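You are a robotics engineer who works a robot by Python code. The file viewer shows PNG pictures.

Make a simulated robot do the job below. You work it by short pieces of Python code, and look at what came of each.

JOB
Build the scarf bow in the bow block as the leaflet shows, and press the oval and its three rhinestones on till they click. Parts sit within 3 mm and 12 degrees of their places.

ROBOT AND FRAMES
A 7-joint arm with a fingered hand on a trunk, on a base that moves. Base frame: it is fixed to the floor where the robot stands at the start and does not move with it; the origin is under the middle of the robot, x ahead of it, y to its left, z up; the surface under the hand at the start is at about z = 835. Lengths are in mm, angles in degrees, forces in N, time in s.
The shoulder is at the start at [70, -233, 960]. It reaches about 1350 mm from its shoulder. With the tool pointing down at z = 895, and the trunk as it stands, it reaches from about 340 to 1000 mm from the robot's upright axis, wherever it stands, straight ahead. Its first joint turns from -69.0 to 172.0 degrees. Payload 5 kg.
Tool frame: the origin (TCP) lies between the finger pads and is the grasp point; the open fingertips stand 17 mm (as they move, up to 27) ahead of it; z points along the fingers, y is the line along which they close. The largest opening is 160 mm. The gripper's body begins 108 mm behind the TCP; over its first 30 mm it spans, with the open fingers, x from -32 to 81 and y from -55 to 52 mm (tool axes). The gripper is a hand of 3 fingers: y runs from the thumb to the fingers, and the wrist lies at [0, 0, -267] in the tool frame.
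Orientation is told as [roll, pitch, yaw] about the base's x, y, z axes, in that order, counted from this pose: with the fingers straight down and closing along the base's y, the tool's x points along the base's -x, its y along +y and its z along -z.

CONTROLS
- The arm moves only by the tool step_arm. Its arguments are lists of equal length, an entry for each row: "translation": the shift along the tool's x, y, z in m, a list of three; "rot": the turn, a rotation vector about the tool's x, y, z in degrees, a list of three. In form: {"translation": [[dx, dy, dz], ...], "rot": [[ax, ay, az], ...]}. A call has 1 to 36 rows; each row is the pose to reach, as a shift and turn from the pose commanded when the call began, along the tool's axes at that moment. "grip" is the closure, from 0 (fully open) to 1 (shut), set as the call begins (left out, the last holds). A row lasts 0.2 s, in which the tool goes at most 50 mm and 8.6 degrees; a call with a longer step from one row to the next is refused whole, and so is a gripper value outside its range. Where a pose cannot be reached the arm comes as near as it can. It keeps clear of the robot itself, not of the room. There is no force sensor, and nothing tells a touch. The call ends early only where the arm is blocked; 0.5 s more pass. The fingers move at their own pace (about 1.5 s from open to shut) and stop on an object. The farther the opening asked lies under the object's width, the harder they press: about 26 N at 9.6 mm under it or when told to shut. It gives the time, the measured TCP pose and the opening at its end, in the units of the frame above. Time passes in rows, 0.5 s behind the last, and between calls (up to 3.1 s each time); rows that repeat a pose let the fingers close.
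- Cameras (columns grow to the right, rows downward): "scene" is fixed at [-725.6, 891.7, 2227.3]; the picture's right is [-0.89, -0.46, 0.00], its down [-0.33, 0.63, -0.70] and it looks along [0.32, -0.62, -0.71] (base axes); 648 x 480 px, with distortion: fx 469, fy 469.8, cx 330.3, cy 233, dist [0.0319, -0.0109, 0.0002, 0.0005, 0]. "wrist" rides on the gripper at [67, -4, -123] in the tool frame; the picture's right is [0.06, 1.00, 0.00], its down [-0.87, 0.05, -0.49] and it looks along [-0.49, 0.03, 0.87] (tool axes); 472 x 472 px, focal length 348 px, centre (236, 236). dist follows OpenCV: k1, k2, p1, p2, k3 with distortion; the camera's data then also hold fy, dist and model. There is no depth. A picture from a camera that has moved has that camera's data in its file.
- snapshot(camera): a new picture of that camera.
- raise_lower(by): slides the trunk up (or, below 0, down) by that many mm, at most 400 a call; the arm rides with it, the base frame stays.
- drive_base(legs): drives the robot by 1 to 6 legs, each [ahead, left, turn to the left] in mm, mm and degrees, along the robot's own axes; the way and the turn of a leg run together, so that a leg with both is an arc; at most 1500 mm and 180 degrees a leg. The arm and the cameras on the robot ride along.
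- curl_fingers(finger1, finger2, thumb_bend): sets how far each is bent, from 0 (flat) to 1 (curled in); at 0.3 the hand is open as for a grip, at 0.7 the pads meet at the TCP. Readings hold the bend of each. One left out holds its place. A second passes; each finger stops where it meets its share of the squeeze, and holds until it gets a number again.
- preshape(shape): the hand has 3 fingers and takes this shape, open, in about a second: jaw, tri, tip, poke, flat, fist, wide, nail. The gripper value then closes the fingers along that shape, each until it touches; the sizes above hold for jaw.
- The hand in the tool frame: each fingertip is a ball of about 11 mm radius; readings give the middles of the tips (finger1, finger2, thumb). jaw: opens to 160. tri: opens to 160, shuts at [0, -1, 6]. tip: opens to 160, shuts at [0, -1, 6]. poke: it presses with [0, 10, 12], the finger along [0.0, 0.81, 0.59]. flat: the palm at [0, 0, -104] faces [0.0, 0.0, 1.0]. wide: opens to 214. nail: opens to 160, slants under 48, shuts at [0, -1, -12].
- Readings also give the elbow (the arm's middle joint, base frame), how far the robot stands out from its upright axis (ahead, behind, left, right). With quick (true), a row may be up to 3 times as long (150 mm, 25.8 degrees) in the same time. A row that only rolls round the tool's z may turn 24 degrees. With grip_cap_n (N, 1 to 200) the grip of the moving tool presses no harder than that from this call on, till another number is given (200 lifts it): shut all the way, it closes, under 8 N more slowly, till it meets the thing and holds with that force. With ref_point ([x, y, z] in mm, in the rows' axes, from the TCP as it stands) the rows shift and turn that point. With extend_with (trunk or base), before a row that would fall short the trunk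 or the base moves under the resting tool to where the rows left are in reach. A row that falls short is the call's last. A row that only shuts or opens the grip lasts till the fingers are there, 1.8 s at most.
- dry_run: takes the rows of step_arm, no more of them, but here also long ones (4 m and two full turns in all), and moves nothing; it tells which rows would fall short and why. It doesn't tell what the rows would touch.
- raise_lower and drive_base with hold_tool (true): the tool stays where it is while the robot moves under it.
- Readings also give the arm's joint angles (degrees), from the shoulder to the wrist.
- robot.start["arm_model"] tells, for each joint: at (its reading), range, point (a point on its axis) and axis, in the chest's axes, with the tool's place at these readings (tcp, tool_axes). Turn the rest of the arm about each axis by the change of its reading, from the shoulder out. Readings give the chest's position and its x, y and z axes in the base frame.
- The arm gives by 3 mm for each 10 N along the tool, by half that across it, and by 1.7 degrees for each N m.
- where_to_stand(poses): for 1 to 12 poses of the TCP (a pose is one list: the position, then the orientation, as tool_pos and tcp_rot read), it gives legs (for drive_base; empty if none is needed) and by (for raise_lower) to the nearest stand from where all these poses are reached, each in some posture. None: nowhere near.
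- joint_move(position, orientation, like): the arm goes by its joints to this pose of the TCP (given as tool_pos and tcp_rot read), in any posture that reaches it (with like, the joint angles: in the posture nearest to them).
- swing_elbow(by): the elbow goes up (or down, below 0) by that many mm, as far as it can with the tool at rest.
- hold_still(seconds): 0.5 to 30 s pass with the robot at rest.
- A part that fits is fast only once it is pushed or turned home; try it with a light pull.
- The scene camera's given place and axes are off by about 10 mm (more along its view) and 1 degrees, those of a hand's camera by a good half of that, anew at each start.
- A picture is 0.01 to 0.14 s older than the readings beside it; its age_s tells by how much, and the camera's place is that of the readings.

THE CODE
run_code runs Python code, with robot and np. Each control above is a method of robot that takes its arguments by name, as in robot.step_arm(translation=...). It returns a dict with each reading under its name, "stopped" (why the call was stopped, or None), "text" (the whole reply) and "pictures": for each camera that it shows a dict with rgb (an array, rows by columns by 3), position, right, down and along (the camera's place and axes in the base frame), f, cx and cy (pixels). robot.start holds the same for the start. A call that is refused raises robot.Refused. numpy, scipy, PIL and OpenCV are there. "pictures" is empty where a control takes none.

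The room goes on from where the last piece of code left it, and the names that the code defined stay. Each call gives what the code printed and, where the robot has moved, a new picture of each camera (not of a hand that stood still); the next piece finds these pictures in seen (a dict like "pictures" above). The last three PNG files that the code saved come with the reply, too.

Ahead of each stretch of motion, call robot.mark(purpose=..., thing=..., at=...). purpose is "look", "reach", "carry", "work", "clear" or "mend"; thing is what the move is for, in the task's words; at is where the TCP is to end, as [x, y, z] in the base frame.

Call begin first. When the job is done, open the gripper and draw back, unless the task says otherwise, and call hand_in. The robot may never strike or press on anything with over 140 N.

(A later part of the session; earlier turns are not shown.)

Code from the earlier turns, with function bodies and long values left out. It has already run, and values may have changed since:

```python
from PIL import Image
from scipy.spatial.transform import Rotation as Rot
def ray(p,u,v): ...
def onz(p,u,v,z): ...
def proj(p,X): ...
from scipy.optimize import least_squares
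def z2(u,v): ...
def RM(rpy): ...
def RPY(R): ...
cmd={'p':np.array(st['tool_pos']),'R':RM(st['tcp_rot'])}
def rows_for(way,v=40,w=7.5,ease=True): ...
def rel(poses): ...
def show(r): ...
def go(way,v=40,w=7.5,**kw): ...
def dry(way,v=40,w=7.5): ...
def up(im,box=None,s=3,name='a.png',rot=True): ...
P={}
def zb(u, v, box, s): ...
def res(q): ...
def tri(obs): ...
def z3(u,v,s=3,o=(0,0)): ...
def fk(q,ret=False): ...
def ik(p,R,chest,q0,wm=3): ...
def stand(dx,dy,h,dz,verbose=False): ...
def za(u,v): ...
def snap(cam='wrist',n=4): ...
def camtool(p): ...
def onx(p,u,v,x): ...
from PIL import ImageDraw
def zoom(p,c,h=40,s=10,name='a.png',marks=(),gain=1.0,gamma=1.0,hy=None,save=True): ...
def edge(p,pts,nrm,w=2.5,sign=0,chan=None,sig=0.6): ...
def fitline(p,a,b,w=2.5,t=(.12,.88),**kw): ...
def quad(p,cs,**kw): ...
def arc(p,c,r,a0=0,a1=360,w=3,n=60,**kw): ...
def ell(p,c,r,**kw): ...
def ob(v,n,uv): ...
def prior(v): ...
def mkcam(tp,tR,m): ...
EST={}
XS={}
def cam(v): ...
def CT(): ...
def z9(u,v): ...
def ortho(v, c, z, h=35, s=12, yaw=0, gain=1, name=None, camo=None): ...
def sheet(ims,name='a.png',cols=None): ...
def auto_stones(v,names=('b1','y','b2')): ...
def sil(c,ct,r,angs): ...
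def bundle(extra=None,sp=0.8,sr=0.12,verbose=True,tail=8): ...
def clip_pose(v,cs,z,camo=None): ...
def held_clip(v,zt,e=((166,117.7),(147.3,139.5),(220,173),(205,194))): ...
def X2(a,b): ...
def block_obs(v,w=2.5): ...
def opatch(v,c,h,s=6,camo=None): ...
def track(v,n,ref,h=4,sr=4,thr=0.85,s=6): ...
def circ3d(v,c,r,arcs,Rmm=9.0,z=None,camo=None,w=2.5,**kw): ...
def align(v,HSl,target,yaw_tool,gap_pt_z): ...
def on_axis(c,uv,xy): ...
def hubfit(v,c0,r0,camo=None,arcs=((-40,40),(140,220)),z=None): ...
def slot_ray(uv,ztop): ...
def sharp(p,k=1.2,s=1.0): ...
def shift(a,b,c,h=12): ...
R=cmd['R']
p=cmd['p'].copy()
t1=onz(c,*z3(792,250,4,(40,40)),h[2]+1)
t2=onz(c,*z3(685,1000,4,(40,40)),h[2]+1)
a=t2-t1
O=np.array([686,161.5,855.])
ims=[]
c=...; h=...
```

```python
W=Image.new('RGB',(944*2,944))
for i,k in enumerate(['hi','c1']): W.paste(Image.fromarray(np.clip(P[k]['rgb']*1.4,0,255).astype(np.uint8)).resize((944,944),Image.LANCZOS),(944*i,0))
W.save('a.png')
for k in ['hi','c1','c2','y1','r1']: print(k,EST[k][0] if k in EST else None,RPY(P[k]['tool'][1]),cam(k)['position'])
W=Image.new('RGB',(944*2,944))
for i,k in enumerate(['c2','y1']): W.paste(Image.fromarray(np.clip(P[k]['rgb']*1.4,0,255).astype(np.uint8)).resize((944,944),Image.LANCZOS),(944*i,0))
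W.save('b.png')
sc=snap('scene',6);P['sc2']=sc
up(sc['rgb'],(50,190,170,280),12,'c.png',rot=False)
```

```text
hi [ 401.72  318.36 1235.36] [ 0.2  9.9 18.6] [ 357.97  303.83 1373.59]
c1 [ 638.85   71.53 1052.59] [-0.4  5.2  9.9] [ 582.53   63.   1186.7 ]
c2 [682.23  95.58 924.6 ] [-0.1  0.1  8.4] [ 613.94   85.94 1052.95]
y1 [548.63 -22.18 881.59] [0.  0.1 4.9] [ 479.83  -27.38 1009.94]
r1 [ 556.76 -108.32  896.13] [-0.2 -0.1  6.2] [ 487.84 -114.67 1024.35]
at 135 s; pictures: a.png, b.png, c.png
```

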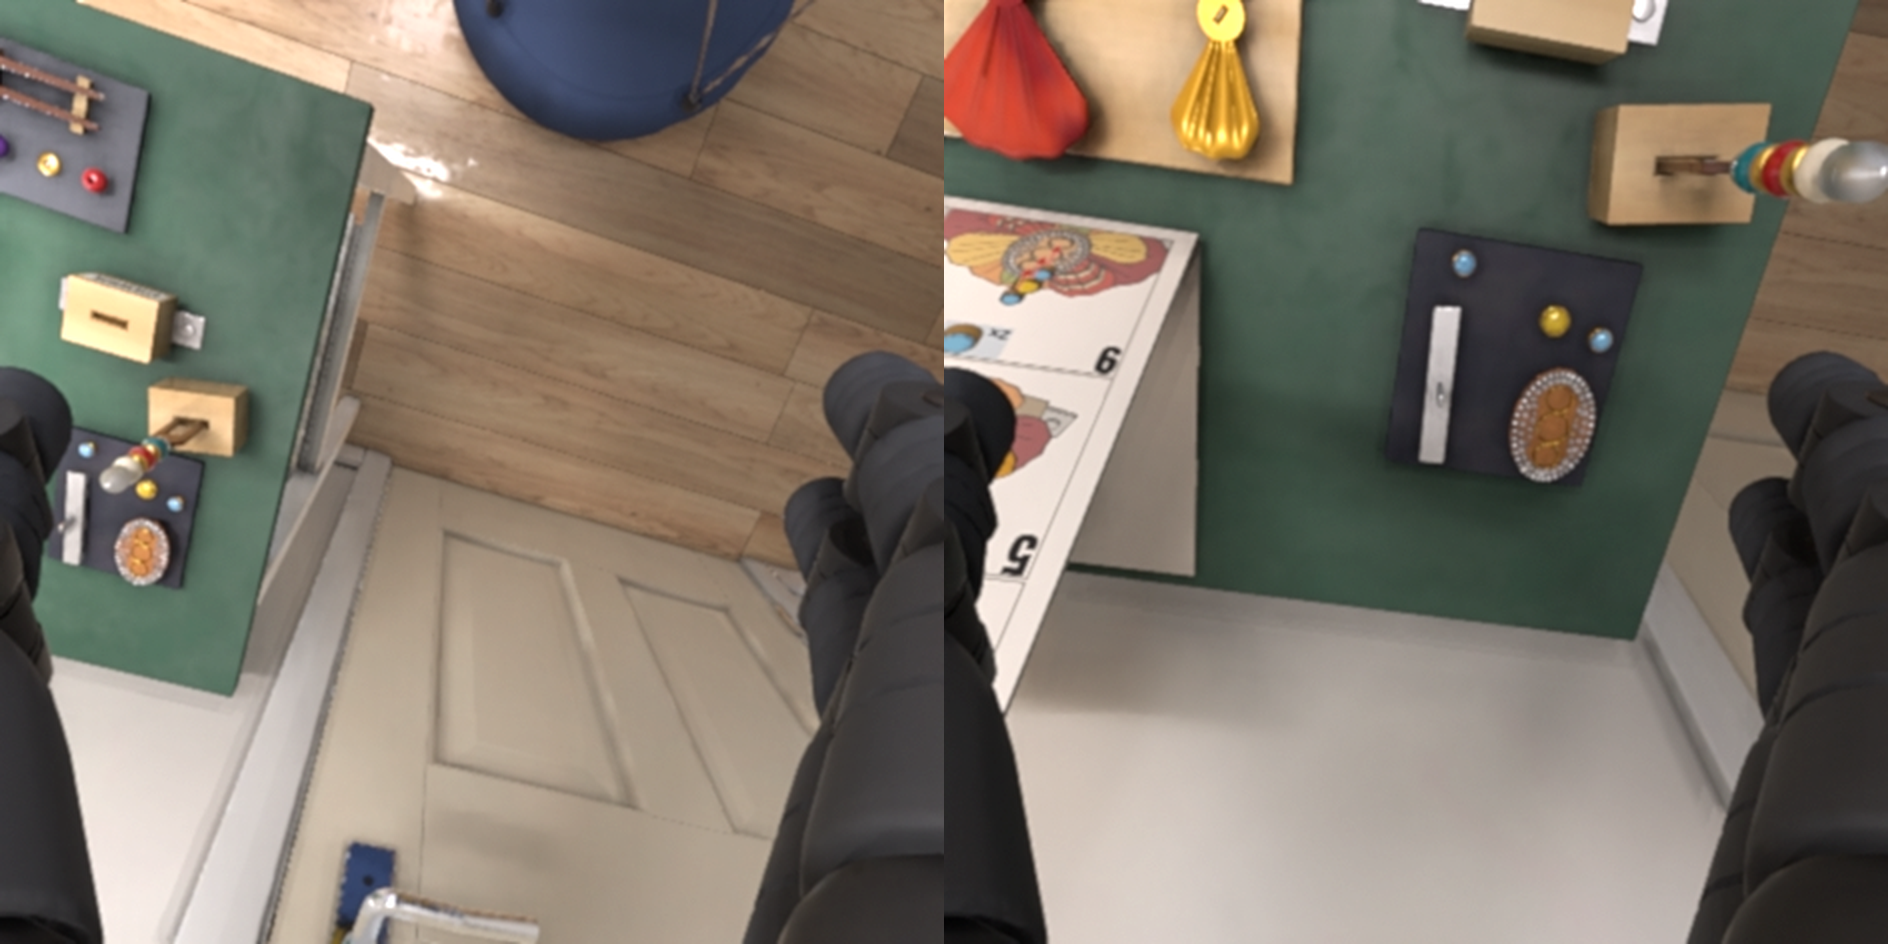

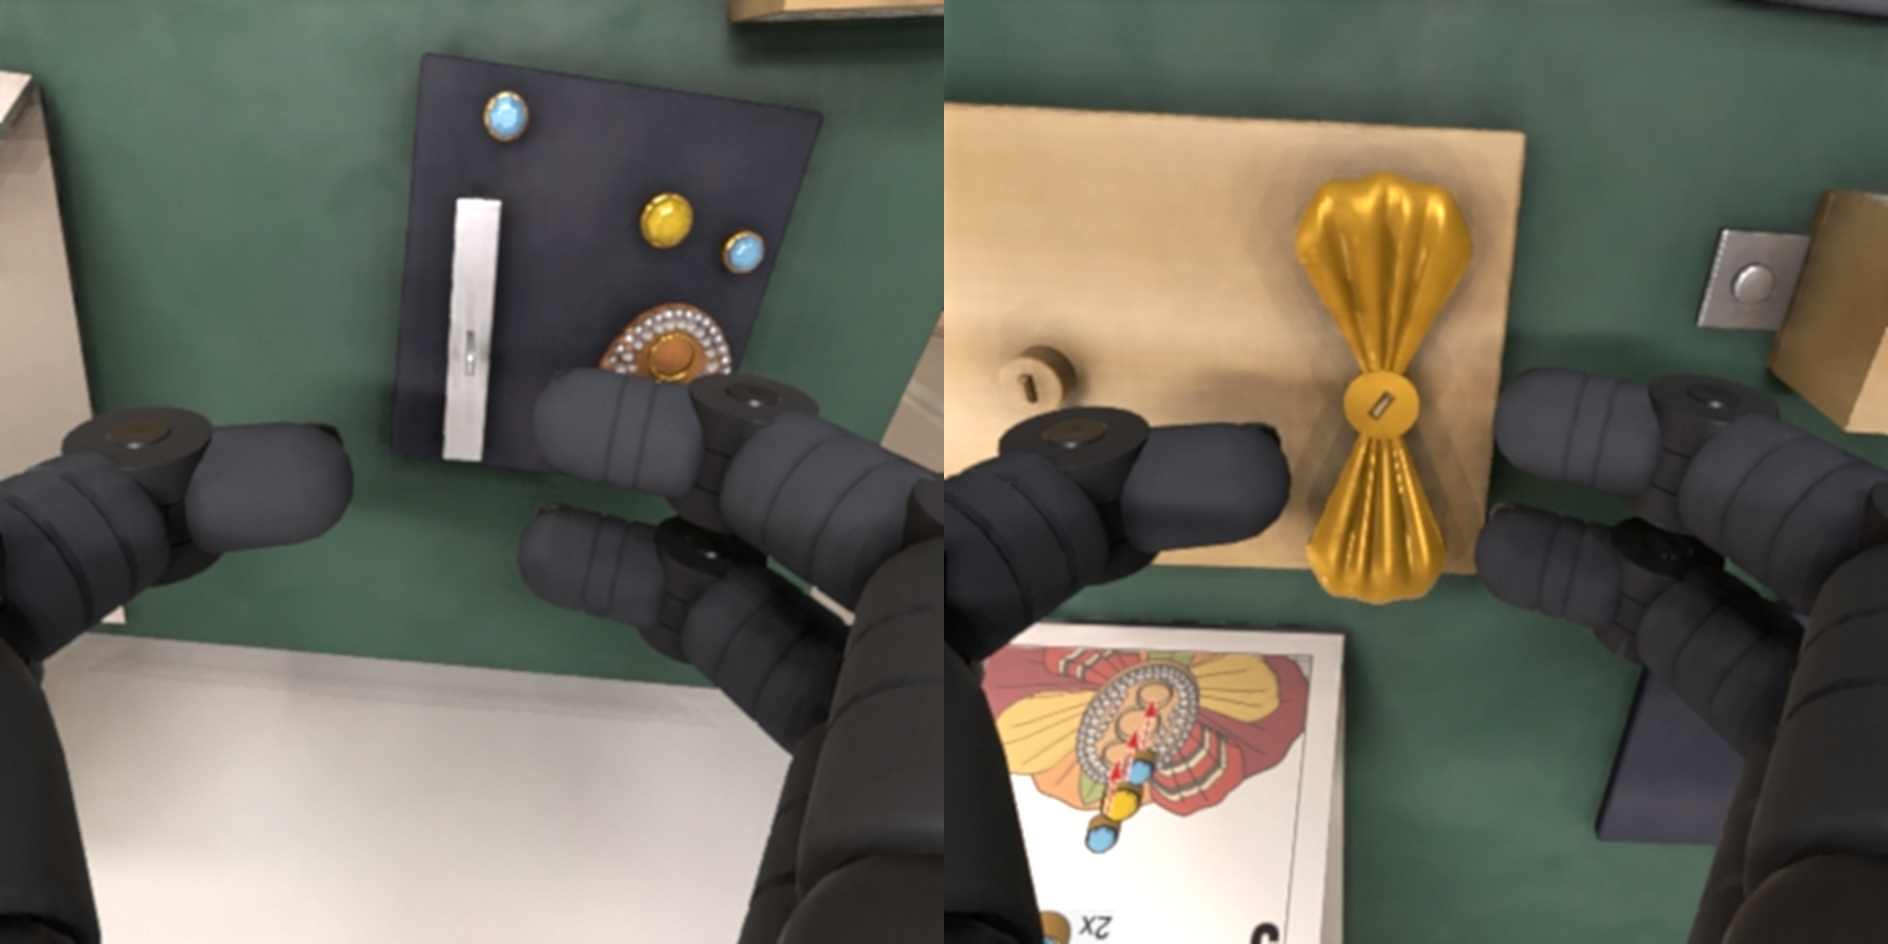

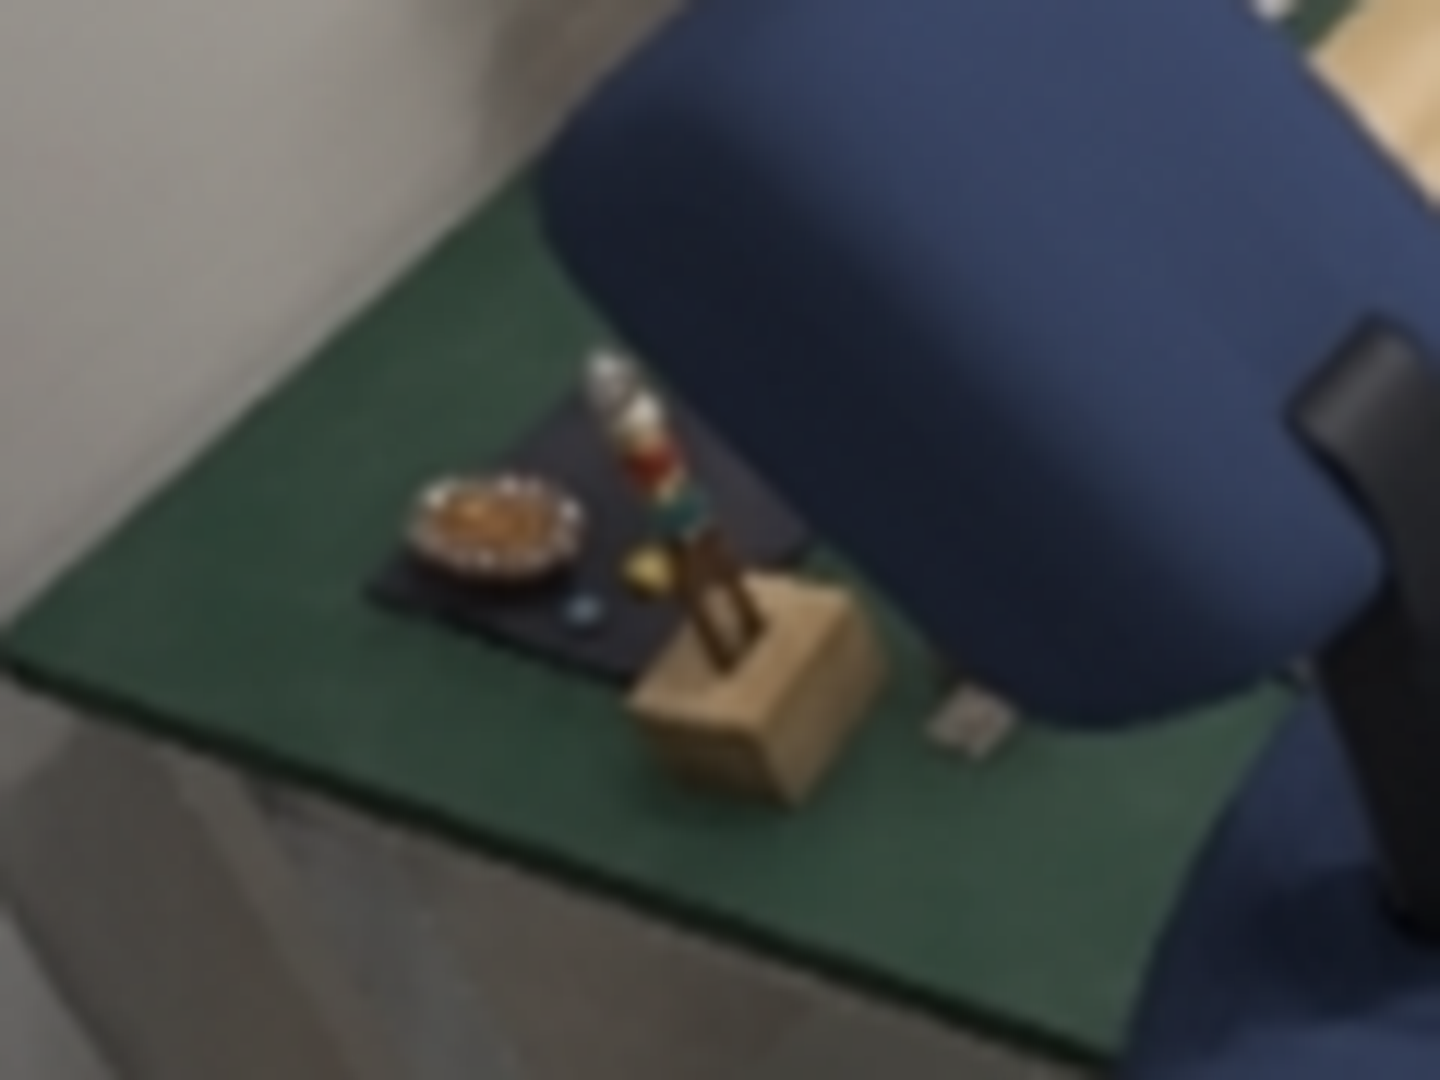

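```python
R=RM([0,0,6.6])
robot.mark(purpose='reach',thing='oval',at=[686.5,161.7,855.0])
way=[((447,-268,912),cmd['R'],26),((598,-35,916),R,46),((648,65,913),R,40),((682,138,903),R,30),((687.4,160.2,888),R,15)]
r=go(way,grip=0.715)
P['v1']=snap()
print(r['fingertips'])
up(P['v1']['rgb'],None,2.5,'a.png',rot=False)
zoom(P['v1'],(220,200),75,7,'b.png',gain=1.3)
```

```text
t 138.7 pos [685.8, 161.7, 889.1] rot [-0.2, 0.0, 6.3] open 47.5 stopped None | cmd [687.4 160.2 888. ] [0.  0.  6.6]
[[15.2, 33.2, -11.7], [-15.1, 32.7, -12.2], [0.9, -35.0, -12.1]]
b.png origin (145, 125) scale 7
at 139 s; pictures: scene, wrist, a.png, b.png
```

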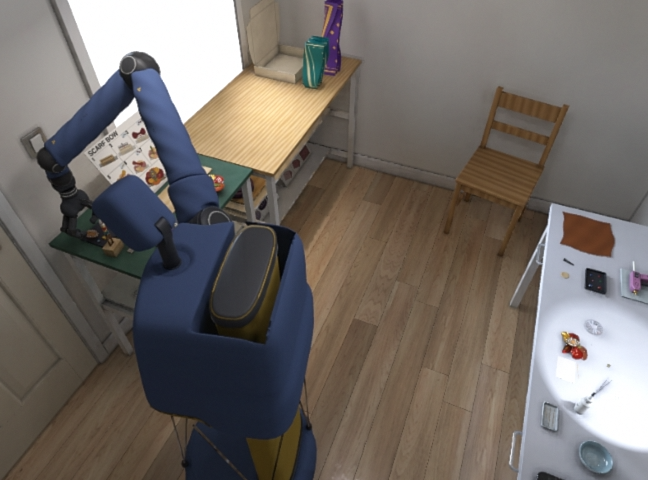

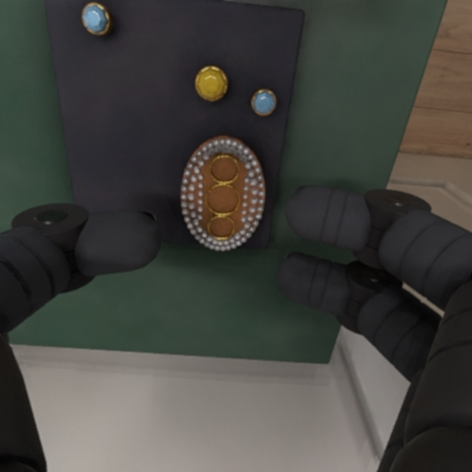

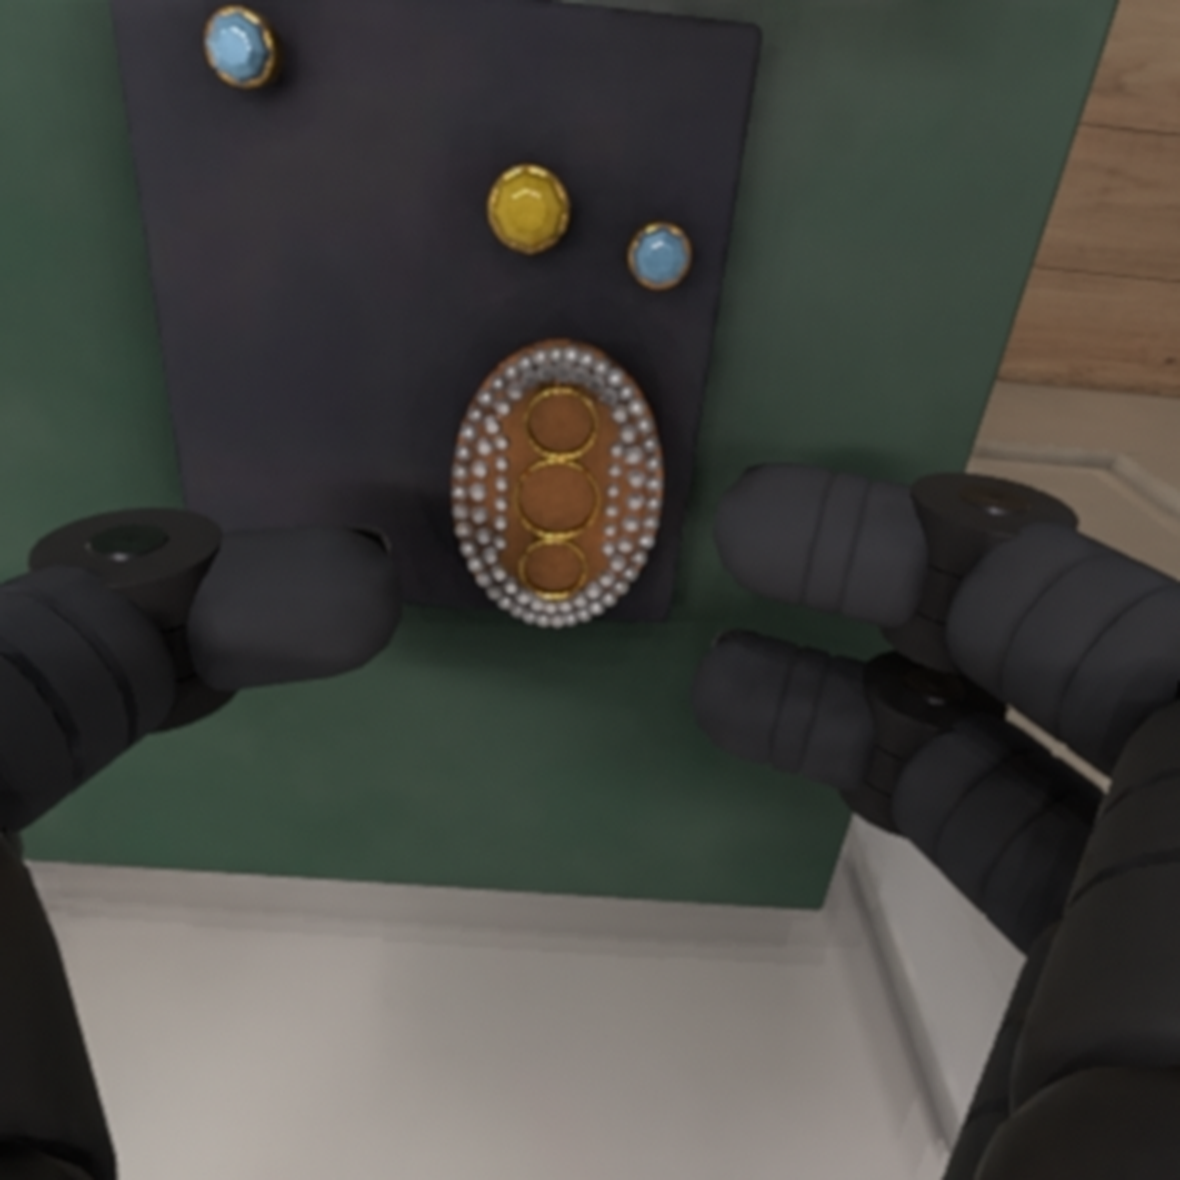

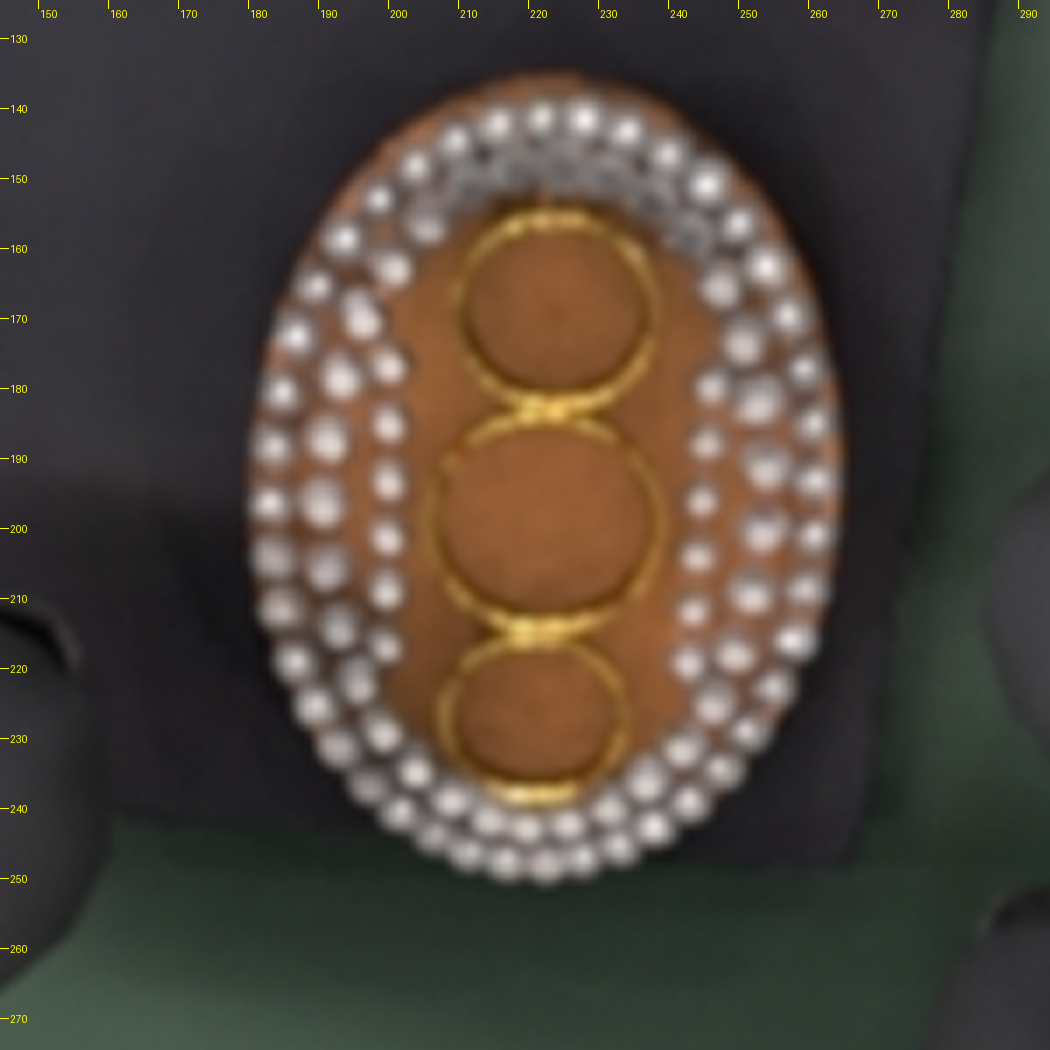

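```python
from scipy.ndimage import map_coordinates, gaussian_filter
def ringfit(v,X,r,w=1.3,camo=None,skip=(),it=3,rfix=None):
    """ridge fit of a level ring near X (z held); returns centre (3D), radius, centre px"""
    c=camo or cam(v);im=P[v]['rgb'].astype(float);G=gaussian_filter(im[...,1]-0.35*im[...,0]-0.5*im[...,2],0.4)
    X=np.array(X,float)
    for k in range(it):
        pts=[]
        for a in np.arange(0,360,6):
            if any(abs((a-s+180)%360-180)<h for s,h in skip): continue
            e=np.array([np.cos(np.radians(a)),np.sin(np.radians(a)),0]);rr=np.linspace(r-w,r+w,27)
            uv=np.array([proj(c,X+e*q) for q in rr]);g=map_coordinates(G,[uv[:,1],uv[:,0]],order=3,prefilter=False)
            i=g.argmax()
            if 1<i<25 and g[i]-max(g[0],g[-1])>1.5: pts.append((X+e*rr[i])[:2])
        pts=np.array(pts)
        s=least_squares(lambda x:np.linalg.norm(pts-x[:2],axis=1)-(rfix or x[2]),[X[0],X[1],r],loss='soft_l1',f_scale=.1)
        X[:2]=s.x[:2];r=rfix or s.x[2]
    return X,r,proj(c,X),len(pts),np.std(s.fun)
auto_stones('v1')
bundle(tail=1)
ax=np.array([np.cos(np.radians(6.6)),np.sin(np.radians(6.6)),0]);O=np.array([687,161.8,858.])
for v in ['c11','c12','c13','v1']:
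    for n,k,r0,sk in [('rN',-1,6.6,[(6.6,28)]),('rM',0,8.1,[(6.6,24),(186.6,24)]),('rF',1,6.6,[(186.6,28)])]:
        X,r_,uv,m,sd=ringfit(v,O+ax*15.4*k,r0,skip=sk);ob(v,n,uv);print(v,n,X,round(r_,2),m,round(sd,2))
bundle(tail=1)
for n in ['rN','rM','rF','b1','y','b2']: print(n,XS[n])
```

```text
v1 b1 [94.84 18.06] [95.45 18.48] (25.980825424194336, 33.2211799621582)
v1 y [210.82  82.7 ] [210.92  83.18] (32.17143249511719, 34.72500991821289)
v1 b2 [262.78 101.21] [263.39 101.92] (24.38629722595215, 26.325366973876953)
mount [ 2.28  4.19 -4.89 -0.    0.42  0.19 -0.04] +- [0.31 0.28 0.42 0.08 0.07 0.05 0.1 ] cost 178.5
tabc [816.97 263.15 832.72] max err 1.3 hi
leafBR [ 673.51 -444.5   841.72] max err 1.3 y9
grid1 [ 663.96 -284.98  847.03] max err 1.1 leaf
yhub [549.01 -24.15 855.07] max err 1.2 c1
phub [ 573.98 -265.25  854.65] max err 1.1 b4
post [ 433.76 -286.31  888.06] max err 1.1 b5
v1 est-cmd [-1.43  1.46  1.39] [-0.24 -0.03 -0.14]
c11 rN [671.15 160.37 858.  ] 6.68 51 0.03
c11 rM [686.78 162.08 858.  ] 8.22 44 0.04
c11 rF [702.31 163.76 858.  ] 6.64 51 0.06
c12 rN [671.12 160.28 858.  ] 6.67 51 0.03
c12 rM [686.67 161.99 858.  ] 8.2 44 0.04
c12 rF [702.18 163.69 858.  ] 6.62 51 0.07
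c13 rN [671.   160.19 858.  ] 6.63 51 0.04
c13 rM [686.52 161.93 858.  ] 8.17 44 0.07
c13 rF [701.97 163.64 858.  ] 6.58 51 0.08
v1 rN [671.4  159.53 858.  ] 6.68 51 0.06
v1 rM [686.91 161.26 858.  ] 8.18 43 0.07
v1 rF [702.38 162.89 858.  ] 6.58 48 0.04
mount [ 2.28  4.19 -4.89 -0.    0.42  0.19 -0.04] +- [0.31 0.28 0.42 0.08 0.07 0.05 0.1 ] cost 178.8
tabc [816.96 263.16 832.71] max err 1.3 hi
leafBR [ 673.51 -444.5   841.72] max err 1.3 y9
grid1 [ 663.96 -284.98  847.02] max err 1.1 leaf
yhub [549.   -24.15 855.07] max err 1.2 c1
phub [ 573.98 -265.25  854.65] max err 1.1 b4
post [ 433.76 -286.31  888.06] max err 1.1 b5
v1 est-cmd [-1.44  1.46  1.28] [-0.24 -0.03 -0.14]
rN [670.05 159.41 861.72]
rM [685.27 161.11 861.62]
rF [700.27 162.7  861.86]
b1 [619.97  97.98 849.7 ]
y [635.96 147.94 849.36]
b2 [639.55 172.47 849.63]
at 139 s; pictures: none, as the robot has not moved
```

```python
OC=(XS['rN']+XS['rM']+XS['rF'])/3;oy=6.2
sheet([ortho(v,OC,860.5,36,12,yaw=oy,gain=1.3) for v in ['c11','v1']],'a.png')
# pearls: blob centres in ortho views, matched between views
from scipy.ndimage import maximum_filter
def pearls(v,z=861.0):
    im=P[v]['rgb'].astype(float);B=gaussian_filter(im[...,2],1.3);c=cam(v)
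    out=[]
    for i,j in zip(*np.nonzero((B==maximum_filter(B,5))&(B>95))):
        X=onz(c,j,i,z)
        if np.hypot(*(X-OC)[:2])>33: continue
        W=im[i-5:i+6,j-5:j+6,2];yy,xx=np.mgrid[-5:6,-5:6];m=(np.hypot(xx,yy)<4.2)*np.clip(W-70,0,40)
        out.append((j+(m*xx).sum()/m.sum(),i+(m*yy).sum()/m.sum()))
    return np.array(out)
A,B=pearls('c11'),pearls('v1');ca,cb=cam('c11'),cam('v1')
XA=np.array([onz(ca,*q,861) for q in A]);XB=np.array([onz(cb,*q,861) for q in B])
res=[]
Ro=Rot.from_euler('z',oy,degrees=True).as_matrix()
for i,x in enumerate(XA):
    d=np.linalg.norm(XB-x,axis=1);j=d.argmin()
    if d[j]<1.6:
        X,e=tri([(ca,A[i]),(cb,B[j])])[:2];l=Ro.T@(X-OC);res.append([*l,np.hypot(l[0]/29,l[1]/20)])
res=np.array(res)
for lo,hi in [(0,.66),(.66,.85),(.85,1.1)]:
    m=(res[:,3]>lo)&(res[:,3]<=hi);print(lo,hi,m.sum(),'z',np.median(res[m,2])+OC[2],res[m,2].std(),'rho',np.median(res[m,3]))
# outline
def outline(v,z):
    c=cam(v);im=P[v]['rgb'].astype(float);Rr=gaussian_filter(im[...,0],.4);q=[]
    for a in np.arange(0,360,4):
        t=np.linspace(.93,1.12,60);L=np.stack([29.5*t*np.cos(np.radians(a)),20.7*t*np.sin(np.radians(a)),0*t],1)@Ro.T+[OC[0],OC[1],z]
        uv=np.array([proj(c,x) for x in L]);g=map_coordinates(Rr,[uv[:,1],uv[:,0]],order=3,prefilter=False);i=np.gradient(g).argmin();q.append((a,*uv[i],-np.gradient(g)[i]))
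    return np.array(q)
OL={v:outline(v,858.5) for v in ['c11','c13','v1']}
for v in OL:
    c=cam(v);d=Ro.T@(c['position']-OC);print(v,'cam in oval frame',d)
```

```text
0 0.66 9 z 860.3008194207293 0.305225164118783 rho 0.58796939920643
0.66 0.85 25 z 860.9006187814543 1.4364557233547275 rho 0.7795988742240841
0.85 1.1 41 z 861.1578822269178 1.0167561627129935 rho 0.9525978116325813
c11 cam in oval frame [-60.12 -29.93 139.53]
c13 cam in oval frame [-60.8  -30.11 159.32]
v1 cam in oval frame [-68.27   1.32 155.83]
at 139 s; pictures: a.png
```

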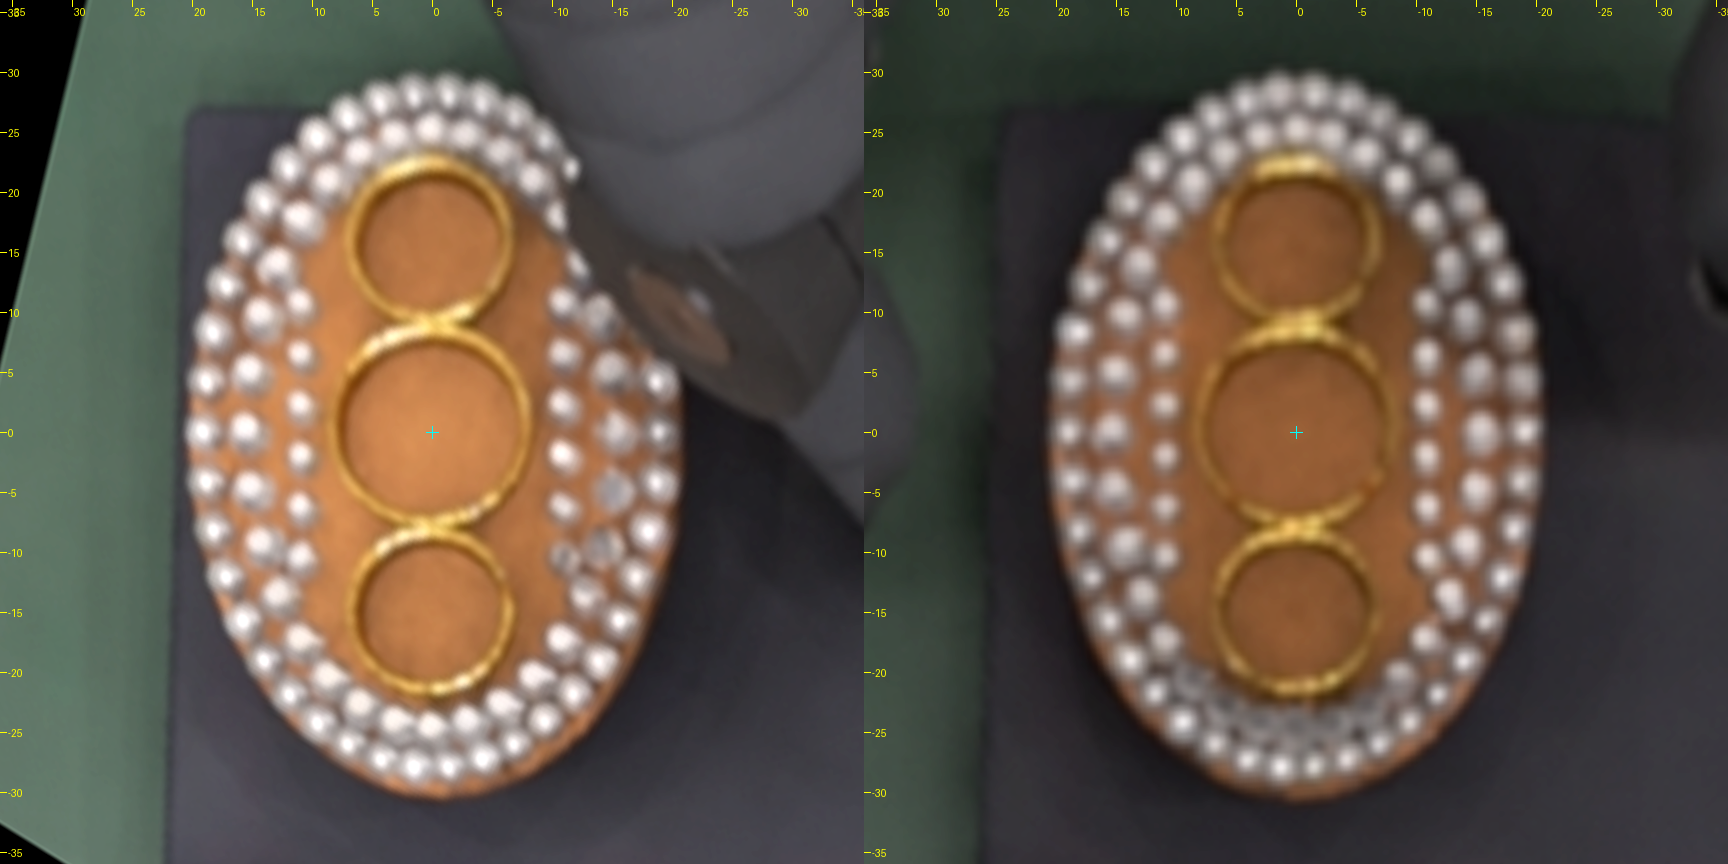

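```python
def sel(v,a0,a1):
    q=OL[v];m=((q[:,0]-a0)%360<=(a1-a0)%360)&(q[:,3]>1);return q[m,1:3]
for v in ['c2','c6','c9','c1']: OL[v]=outline(v,858.5)
data={'c11':sel('c11',130,270),'c13':sel('c13',130,280),'v1':sel('v1',100,260),'c2':sel('c2',150,225),'c6':sel('c6',150,200)}
def f(x,rep=False):
    out=[]
    for v,q in data.items():
        c=cam(v);L=np.array([Ro.T@(onz(c,*uv,x[2])-OC) for uv in q]);e=(np.hypot(L[:,0]/x[0],L[:,1]/x[1])-1)*25;out.append(e)
        if rep: print(v,e.mean().round(2),e.std().round(2))
    return np.concatenate(out)
s=least_squares(f,[29.5,20.7,857.],loss='soft_l1',f_scale=.1);print(s.x);f(s.x,True)
for zb in [853,855,857,859]:
    s=least_squares(lambda y:f([y[0],y[1],zb]),[29.5,20.7],loss='soft_l1',f_scale=.1);print(zb,s.x,round(s.cost,3))
tp,tR=EST['v1'];print('oval centre in tool',tR.T@(OC-tp),RPY(tR))
```

```text
[ 29.69  20.63 857.61]
c11 -0.31 0.68
c13 -0.13 0.51
v1 -0.29 0.61
c2 -0.44 0.83
c6 -0.2 0.61
853 [28.69 20.39] 8.736
855 [29.15 20.5 ] 6.381
857 [29.57 20.62] 5.086
859 [29.94 20.63] 5.325
oval centre in tool [ 0.83 -0.38 27.55] [-0.25 -0.    6.46]
at 139 s; pictures: none, as the robot has not moved
```

```python
p,R=align('v1',np.array([0,0.6,0]),OC,oy,857.4);print(p,RPY(R))
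r=go([(p+[0,0,9],R,22),(p,R,9)])
P['v2']=snap()
auto_stones('v2',('y','b2'))
def rings(v,C0,yaw,names=('rN','rM','rF'),which=(0,1,2),camo=None,store=True,skipx=()):
    ax=np.array([np.cos(np.radians(yaw)),np.sin(np.radians(yaw)),0]);out=[]
    for i,(k,r0,sk) in enumerate([(-1,6.5,[(yaw,28)]),(0,8.0,[(yaw,24),(yaw+180,24)]),(1,6.5,[(yaw+180,28)])]):
        if i not in which: continue
        X,r_,uv,m,sd=ringfit(v,C0+ax*15.15*k,r0,skip=list(sk)+list(skipx),camo=camo);out.append(X)
        if store: ob(v,names[i],uv)
        print(v,names[i],X,round(r_,2),uv,m,round(sd,2))
    return np.array(out)
rings('v2',OC,oy)
bundle(tail=2)
OC=(XS['rN']+XS['rM']+XS['rF'])/3
tp,tR=EST['v2'];print('oval centre',OC,'in tool',tR.T@(OC-tp),RPY(tR))
up(P['v2']['rgb'],None,2.5,'a.png',rot=False)
```

```text
[686.7  159.01 856.12] [0.   0.   6.34]
t 139.7 pos [685.3, 159.3, 857.0] rot [-0.1, -0.1, 6.3] open 47.5 stopped None | cmd [686.7  159.01 856.12] [0.   0.   6.34]
v2 y [211.15  93.24] [208.46  92.7 ] (38.923431396484375, 41.77272033691406)
v2 b2 [274.68 115.56] [272.56 115.25] (29.27130126953125, 31.528287887573242)
v2 rN [670.2  158.54 861.74] 6.52 [224.35 197.03] 51 0.04
v2 rM [685.46 160.2  861.74] 8.0 [222.44 231.98] 44 0.05
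v2 rF [700.63 161.86 861.74] 6.49 [220.79 263.2 ] 51 0.07
mount [ 2.27  4.19 -4.88 -0.    0.41  0.19 -0.04] +- [0.31 0.28 0.42 0.08 0.06 0.05 0.1 ] cost 179.6
tabc [816.84 262.99 832.88] max err 1.3 hi
leafBR [ 673.52 -444.51  841.71] max err 1.3 y9
grid1 [ 663.97 -284.99  847.02] max err 1.1 leaf
yhub [549.02 -24.16 855.07] max err 1.2 c1
phub [ 573.98 -265.25  854.64] max err 1.1 b4
post [ 433.77 -286.31  888.05] max err 1.1 b5
v1 est-cmd [-1.45  1.33  1.33] [-0.24 -0.03 -0.14]
v2 est-cmd [-0.41  1.53  0.51] [-0.11 -0.1   0.1 ]
oval centre [685.1  160.93 861.99] in tool [ 1.13  0.51 -5.36] [-0.12 -0.09  6.43]
at 140 s; pictures: scene, wrist, a.png
```

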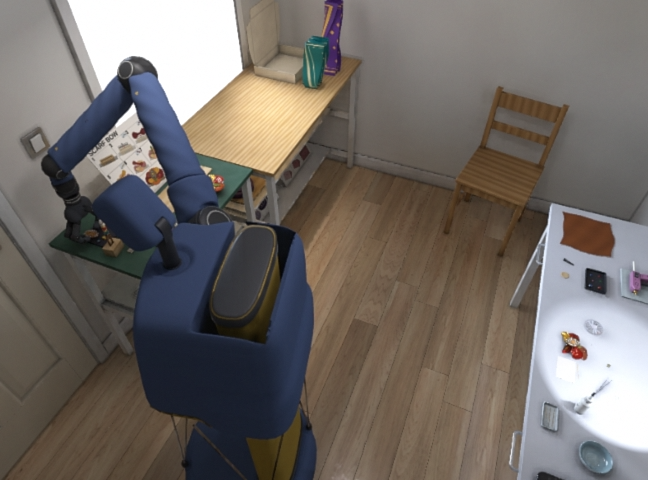

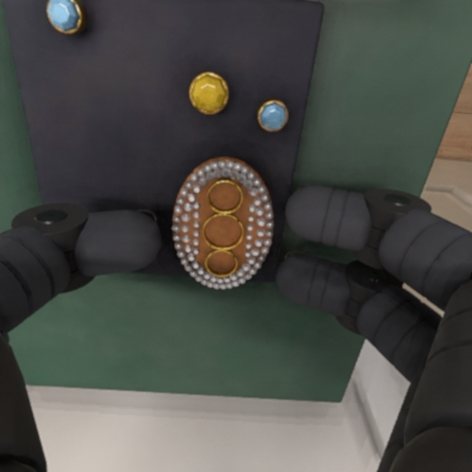

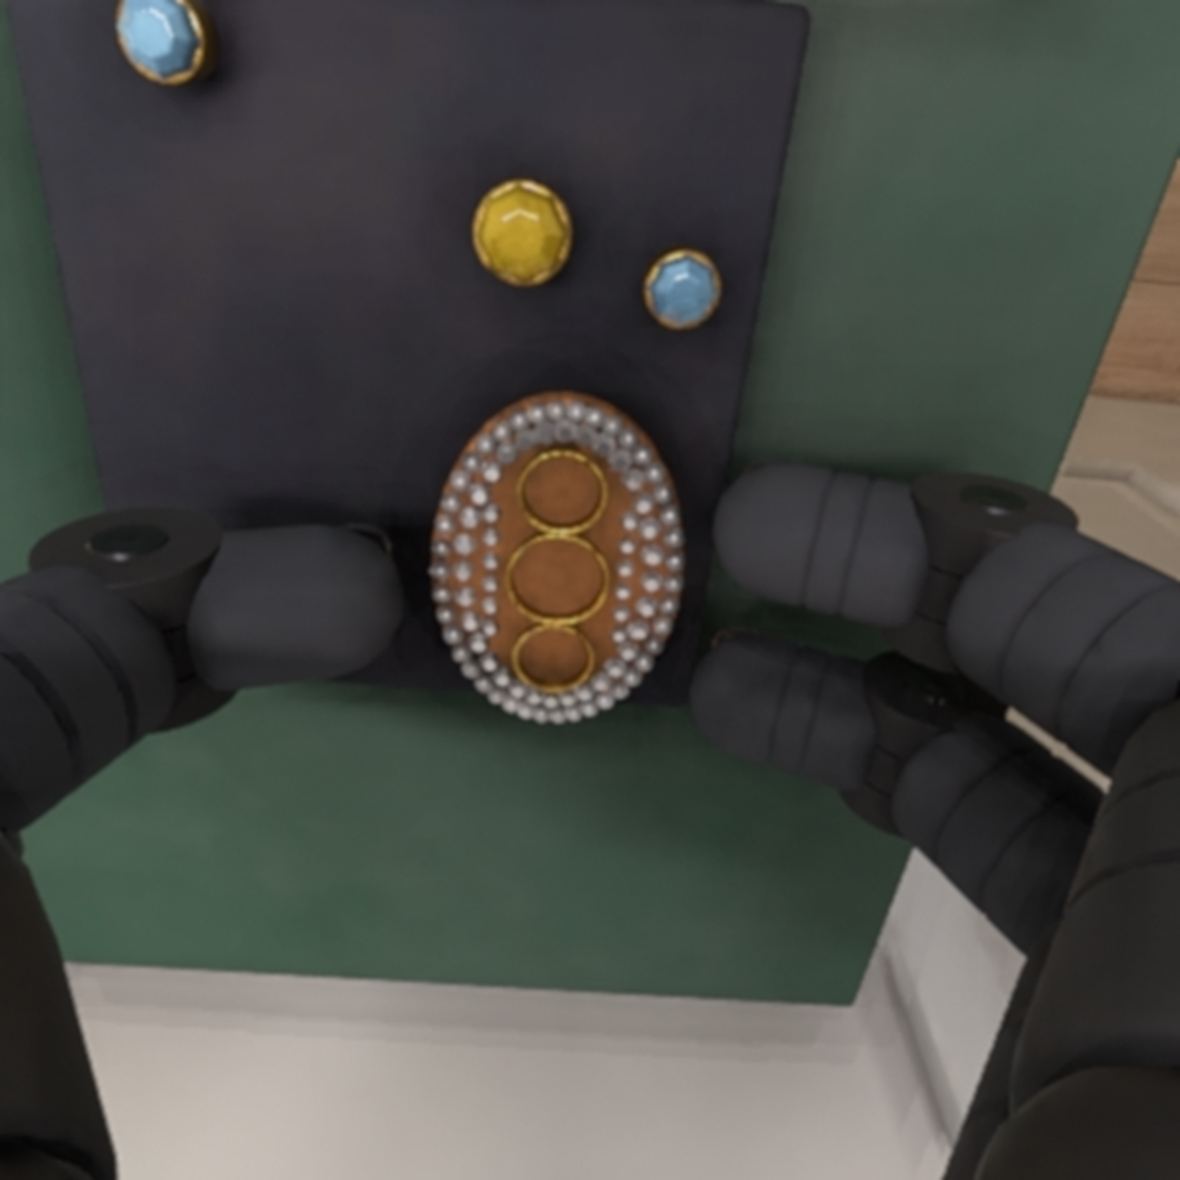

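```python
R=cmd['R'];p=cmd['p']+R@np.array([0.9,0,-0.7])
r=go([(p,R)]*7,grip=1.0,grip_cap_n=5)
P['v3']=snap()
print(r['fingertips'])
sheet([zoom(P['v2'],(222,225),85,5,gain=1.4,save=False),zoom(P['v3'],(222,225),85,5,gain=1.4,save=False)],'a.png')
```

```text
t 141.2 pos [685.2, 160.6, 858.1] rot [-0.1, -0.1, 6.3] open 29.6 stopped None | cmd [685.81 158.92 856.82] [0.   0.   6.34]
[[15.4, 25.1, -11.1], [-14.7, 24.9, -11.4], [0.6, -28.8, -13.5]]
at 141 s; pictures: scene, wrist, a.png
```

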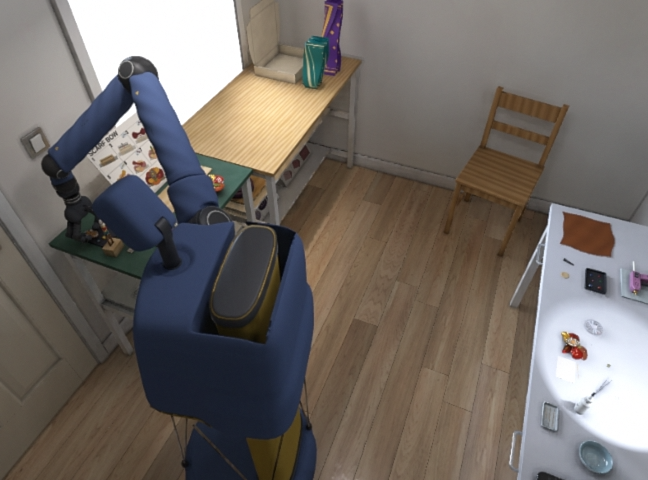

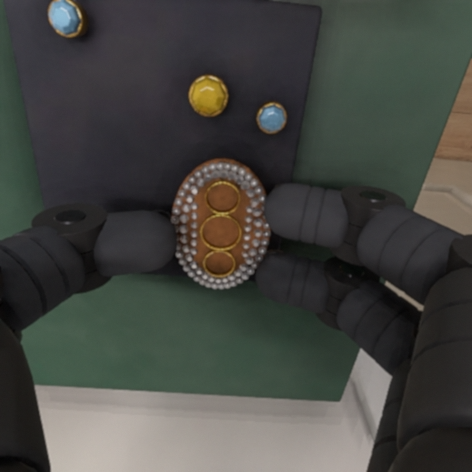

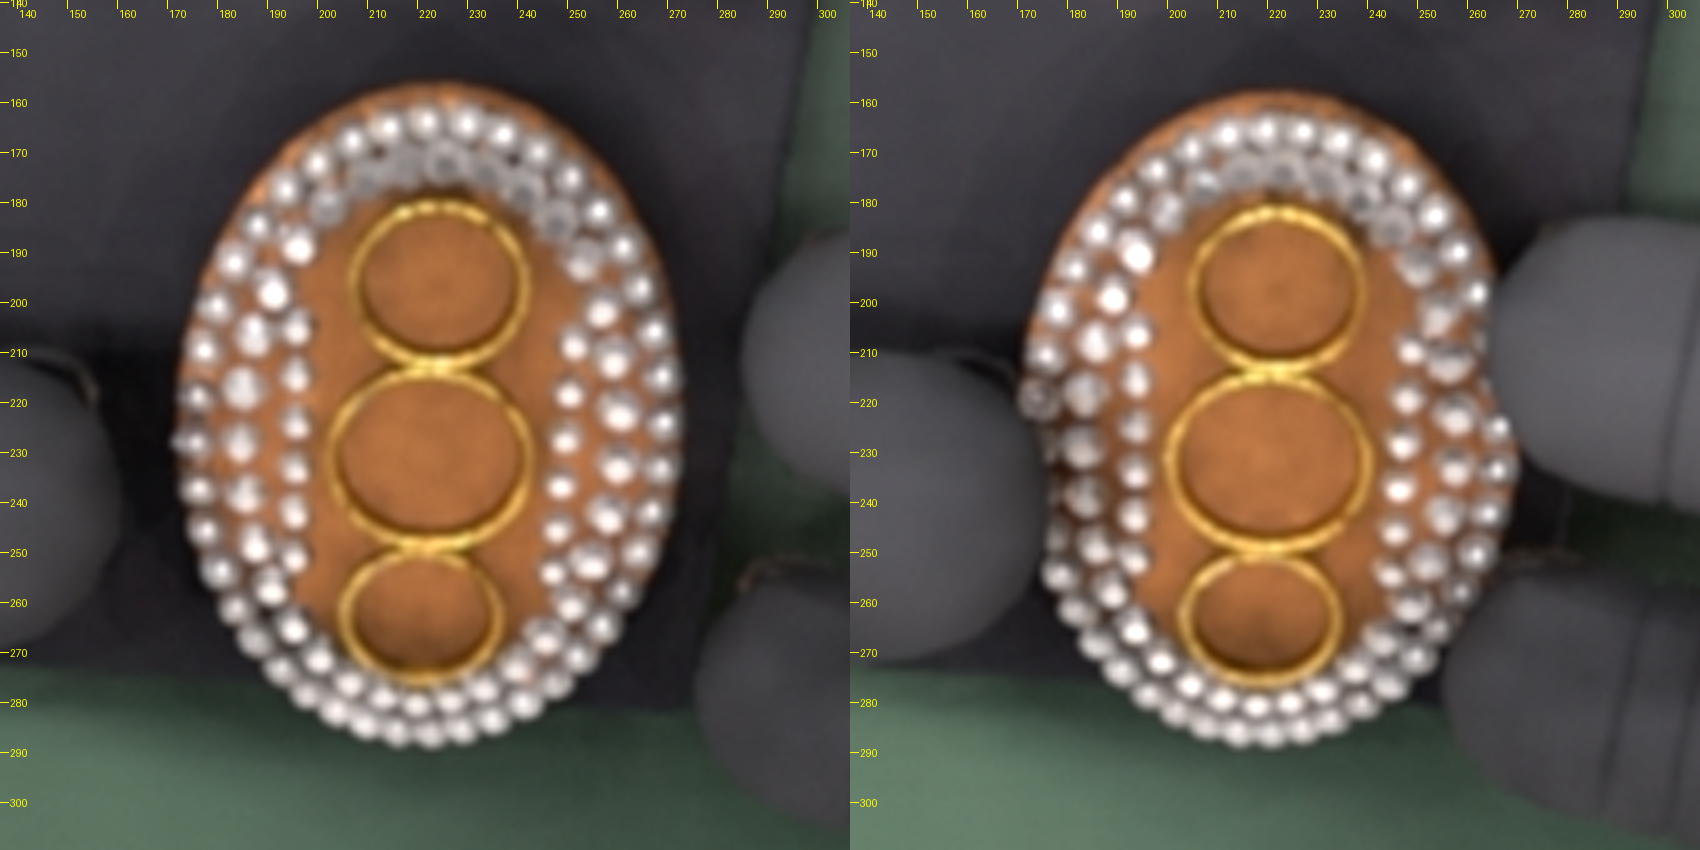

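```python
auto_stones('v3',('y','b2'))
robot.mark(purpose='carry',thing='oval',at=[433.8,-286.3,888.0])
R=cmd['R'];p=cmd['p']+[0,0,9]
r=go([(p,R,2.3)])
P['v4']=snap()
print(r['fingertips'])
for c in [(222,175),(195,230),(250,232),(220,278)]: print(c,shift('v3','v4',c))
sheet([zoom(P['v3'],(222,225),85,5,gain=1.4,save=False),zoom(P['v4'],(222,225),85,5,gain=1.4,save=False)],'a.png')
```

```text
v3 y [209.75  95.73] [207.96  95.65] (38.77800369262695, 41.253299713134766)
v3 b2 [272.65 117.69] [271.28 117.71] (28.997623443603516, 31.170984268188477)
t 142.3 pos [685.8, 159.6, 865.3] rot [-0.2, -0.1, 6.4] open 29.5 stopped None | cmd [685.81 158.92 865.82] [0.   0.   6.34]
[[15.4, 25.1, -11.1], [-14.7, 24.9, -11.4], [0.6, -28.8, -13.5]]
(222, 175) (array([ 0.16, -0.1 ]), 0.92)
(195, 230) (array([ 0.08, -0.08]), 0.96)
(250, 232) (array([ 0.22, -0.25]), 0.97)
(220, 278) (array([ 0.28, -0.07]), 0.97)
at 142 s; pictures: scene, wrist, a.png
```

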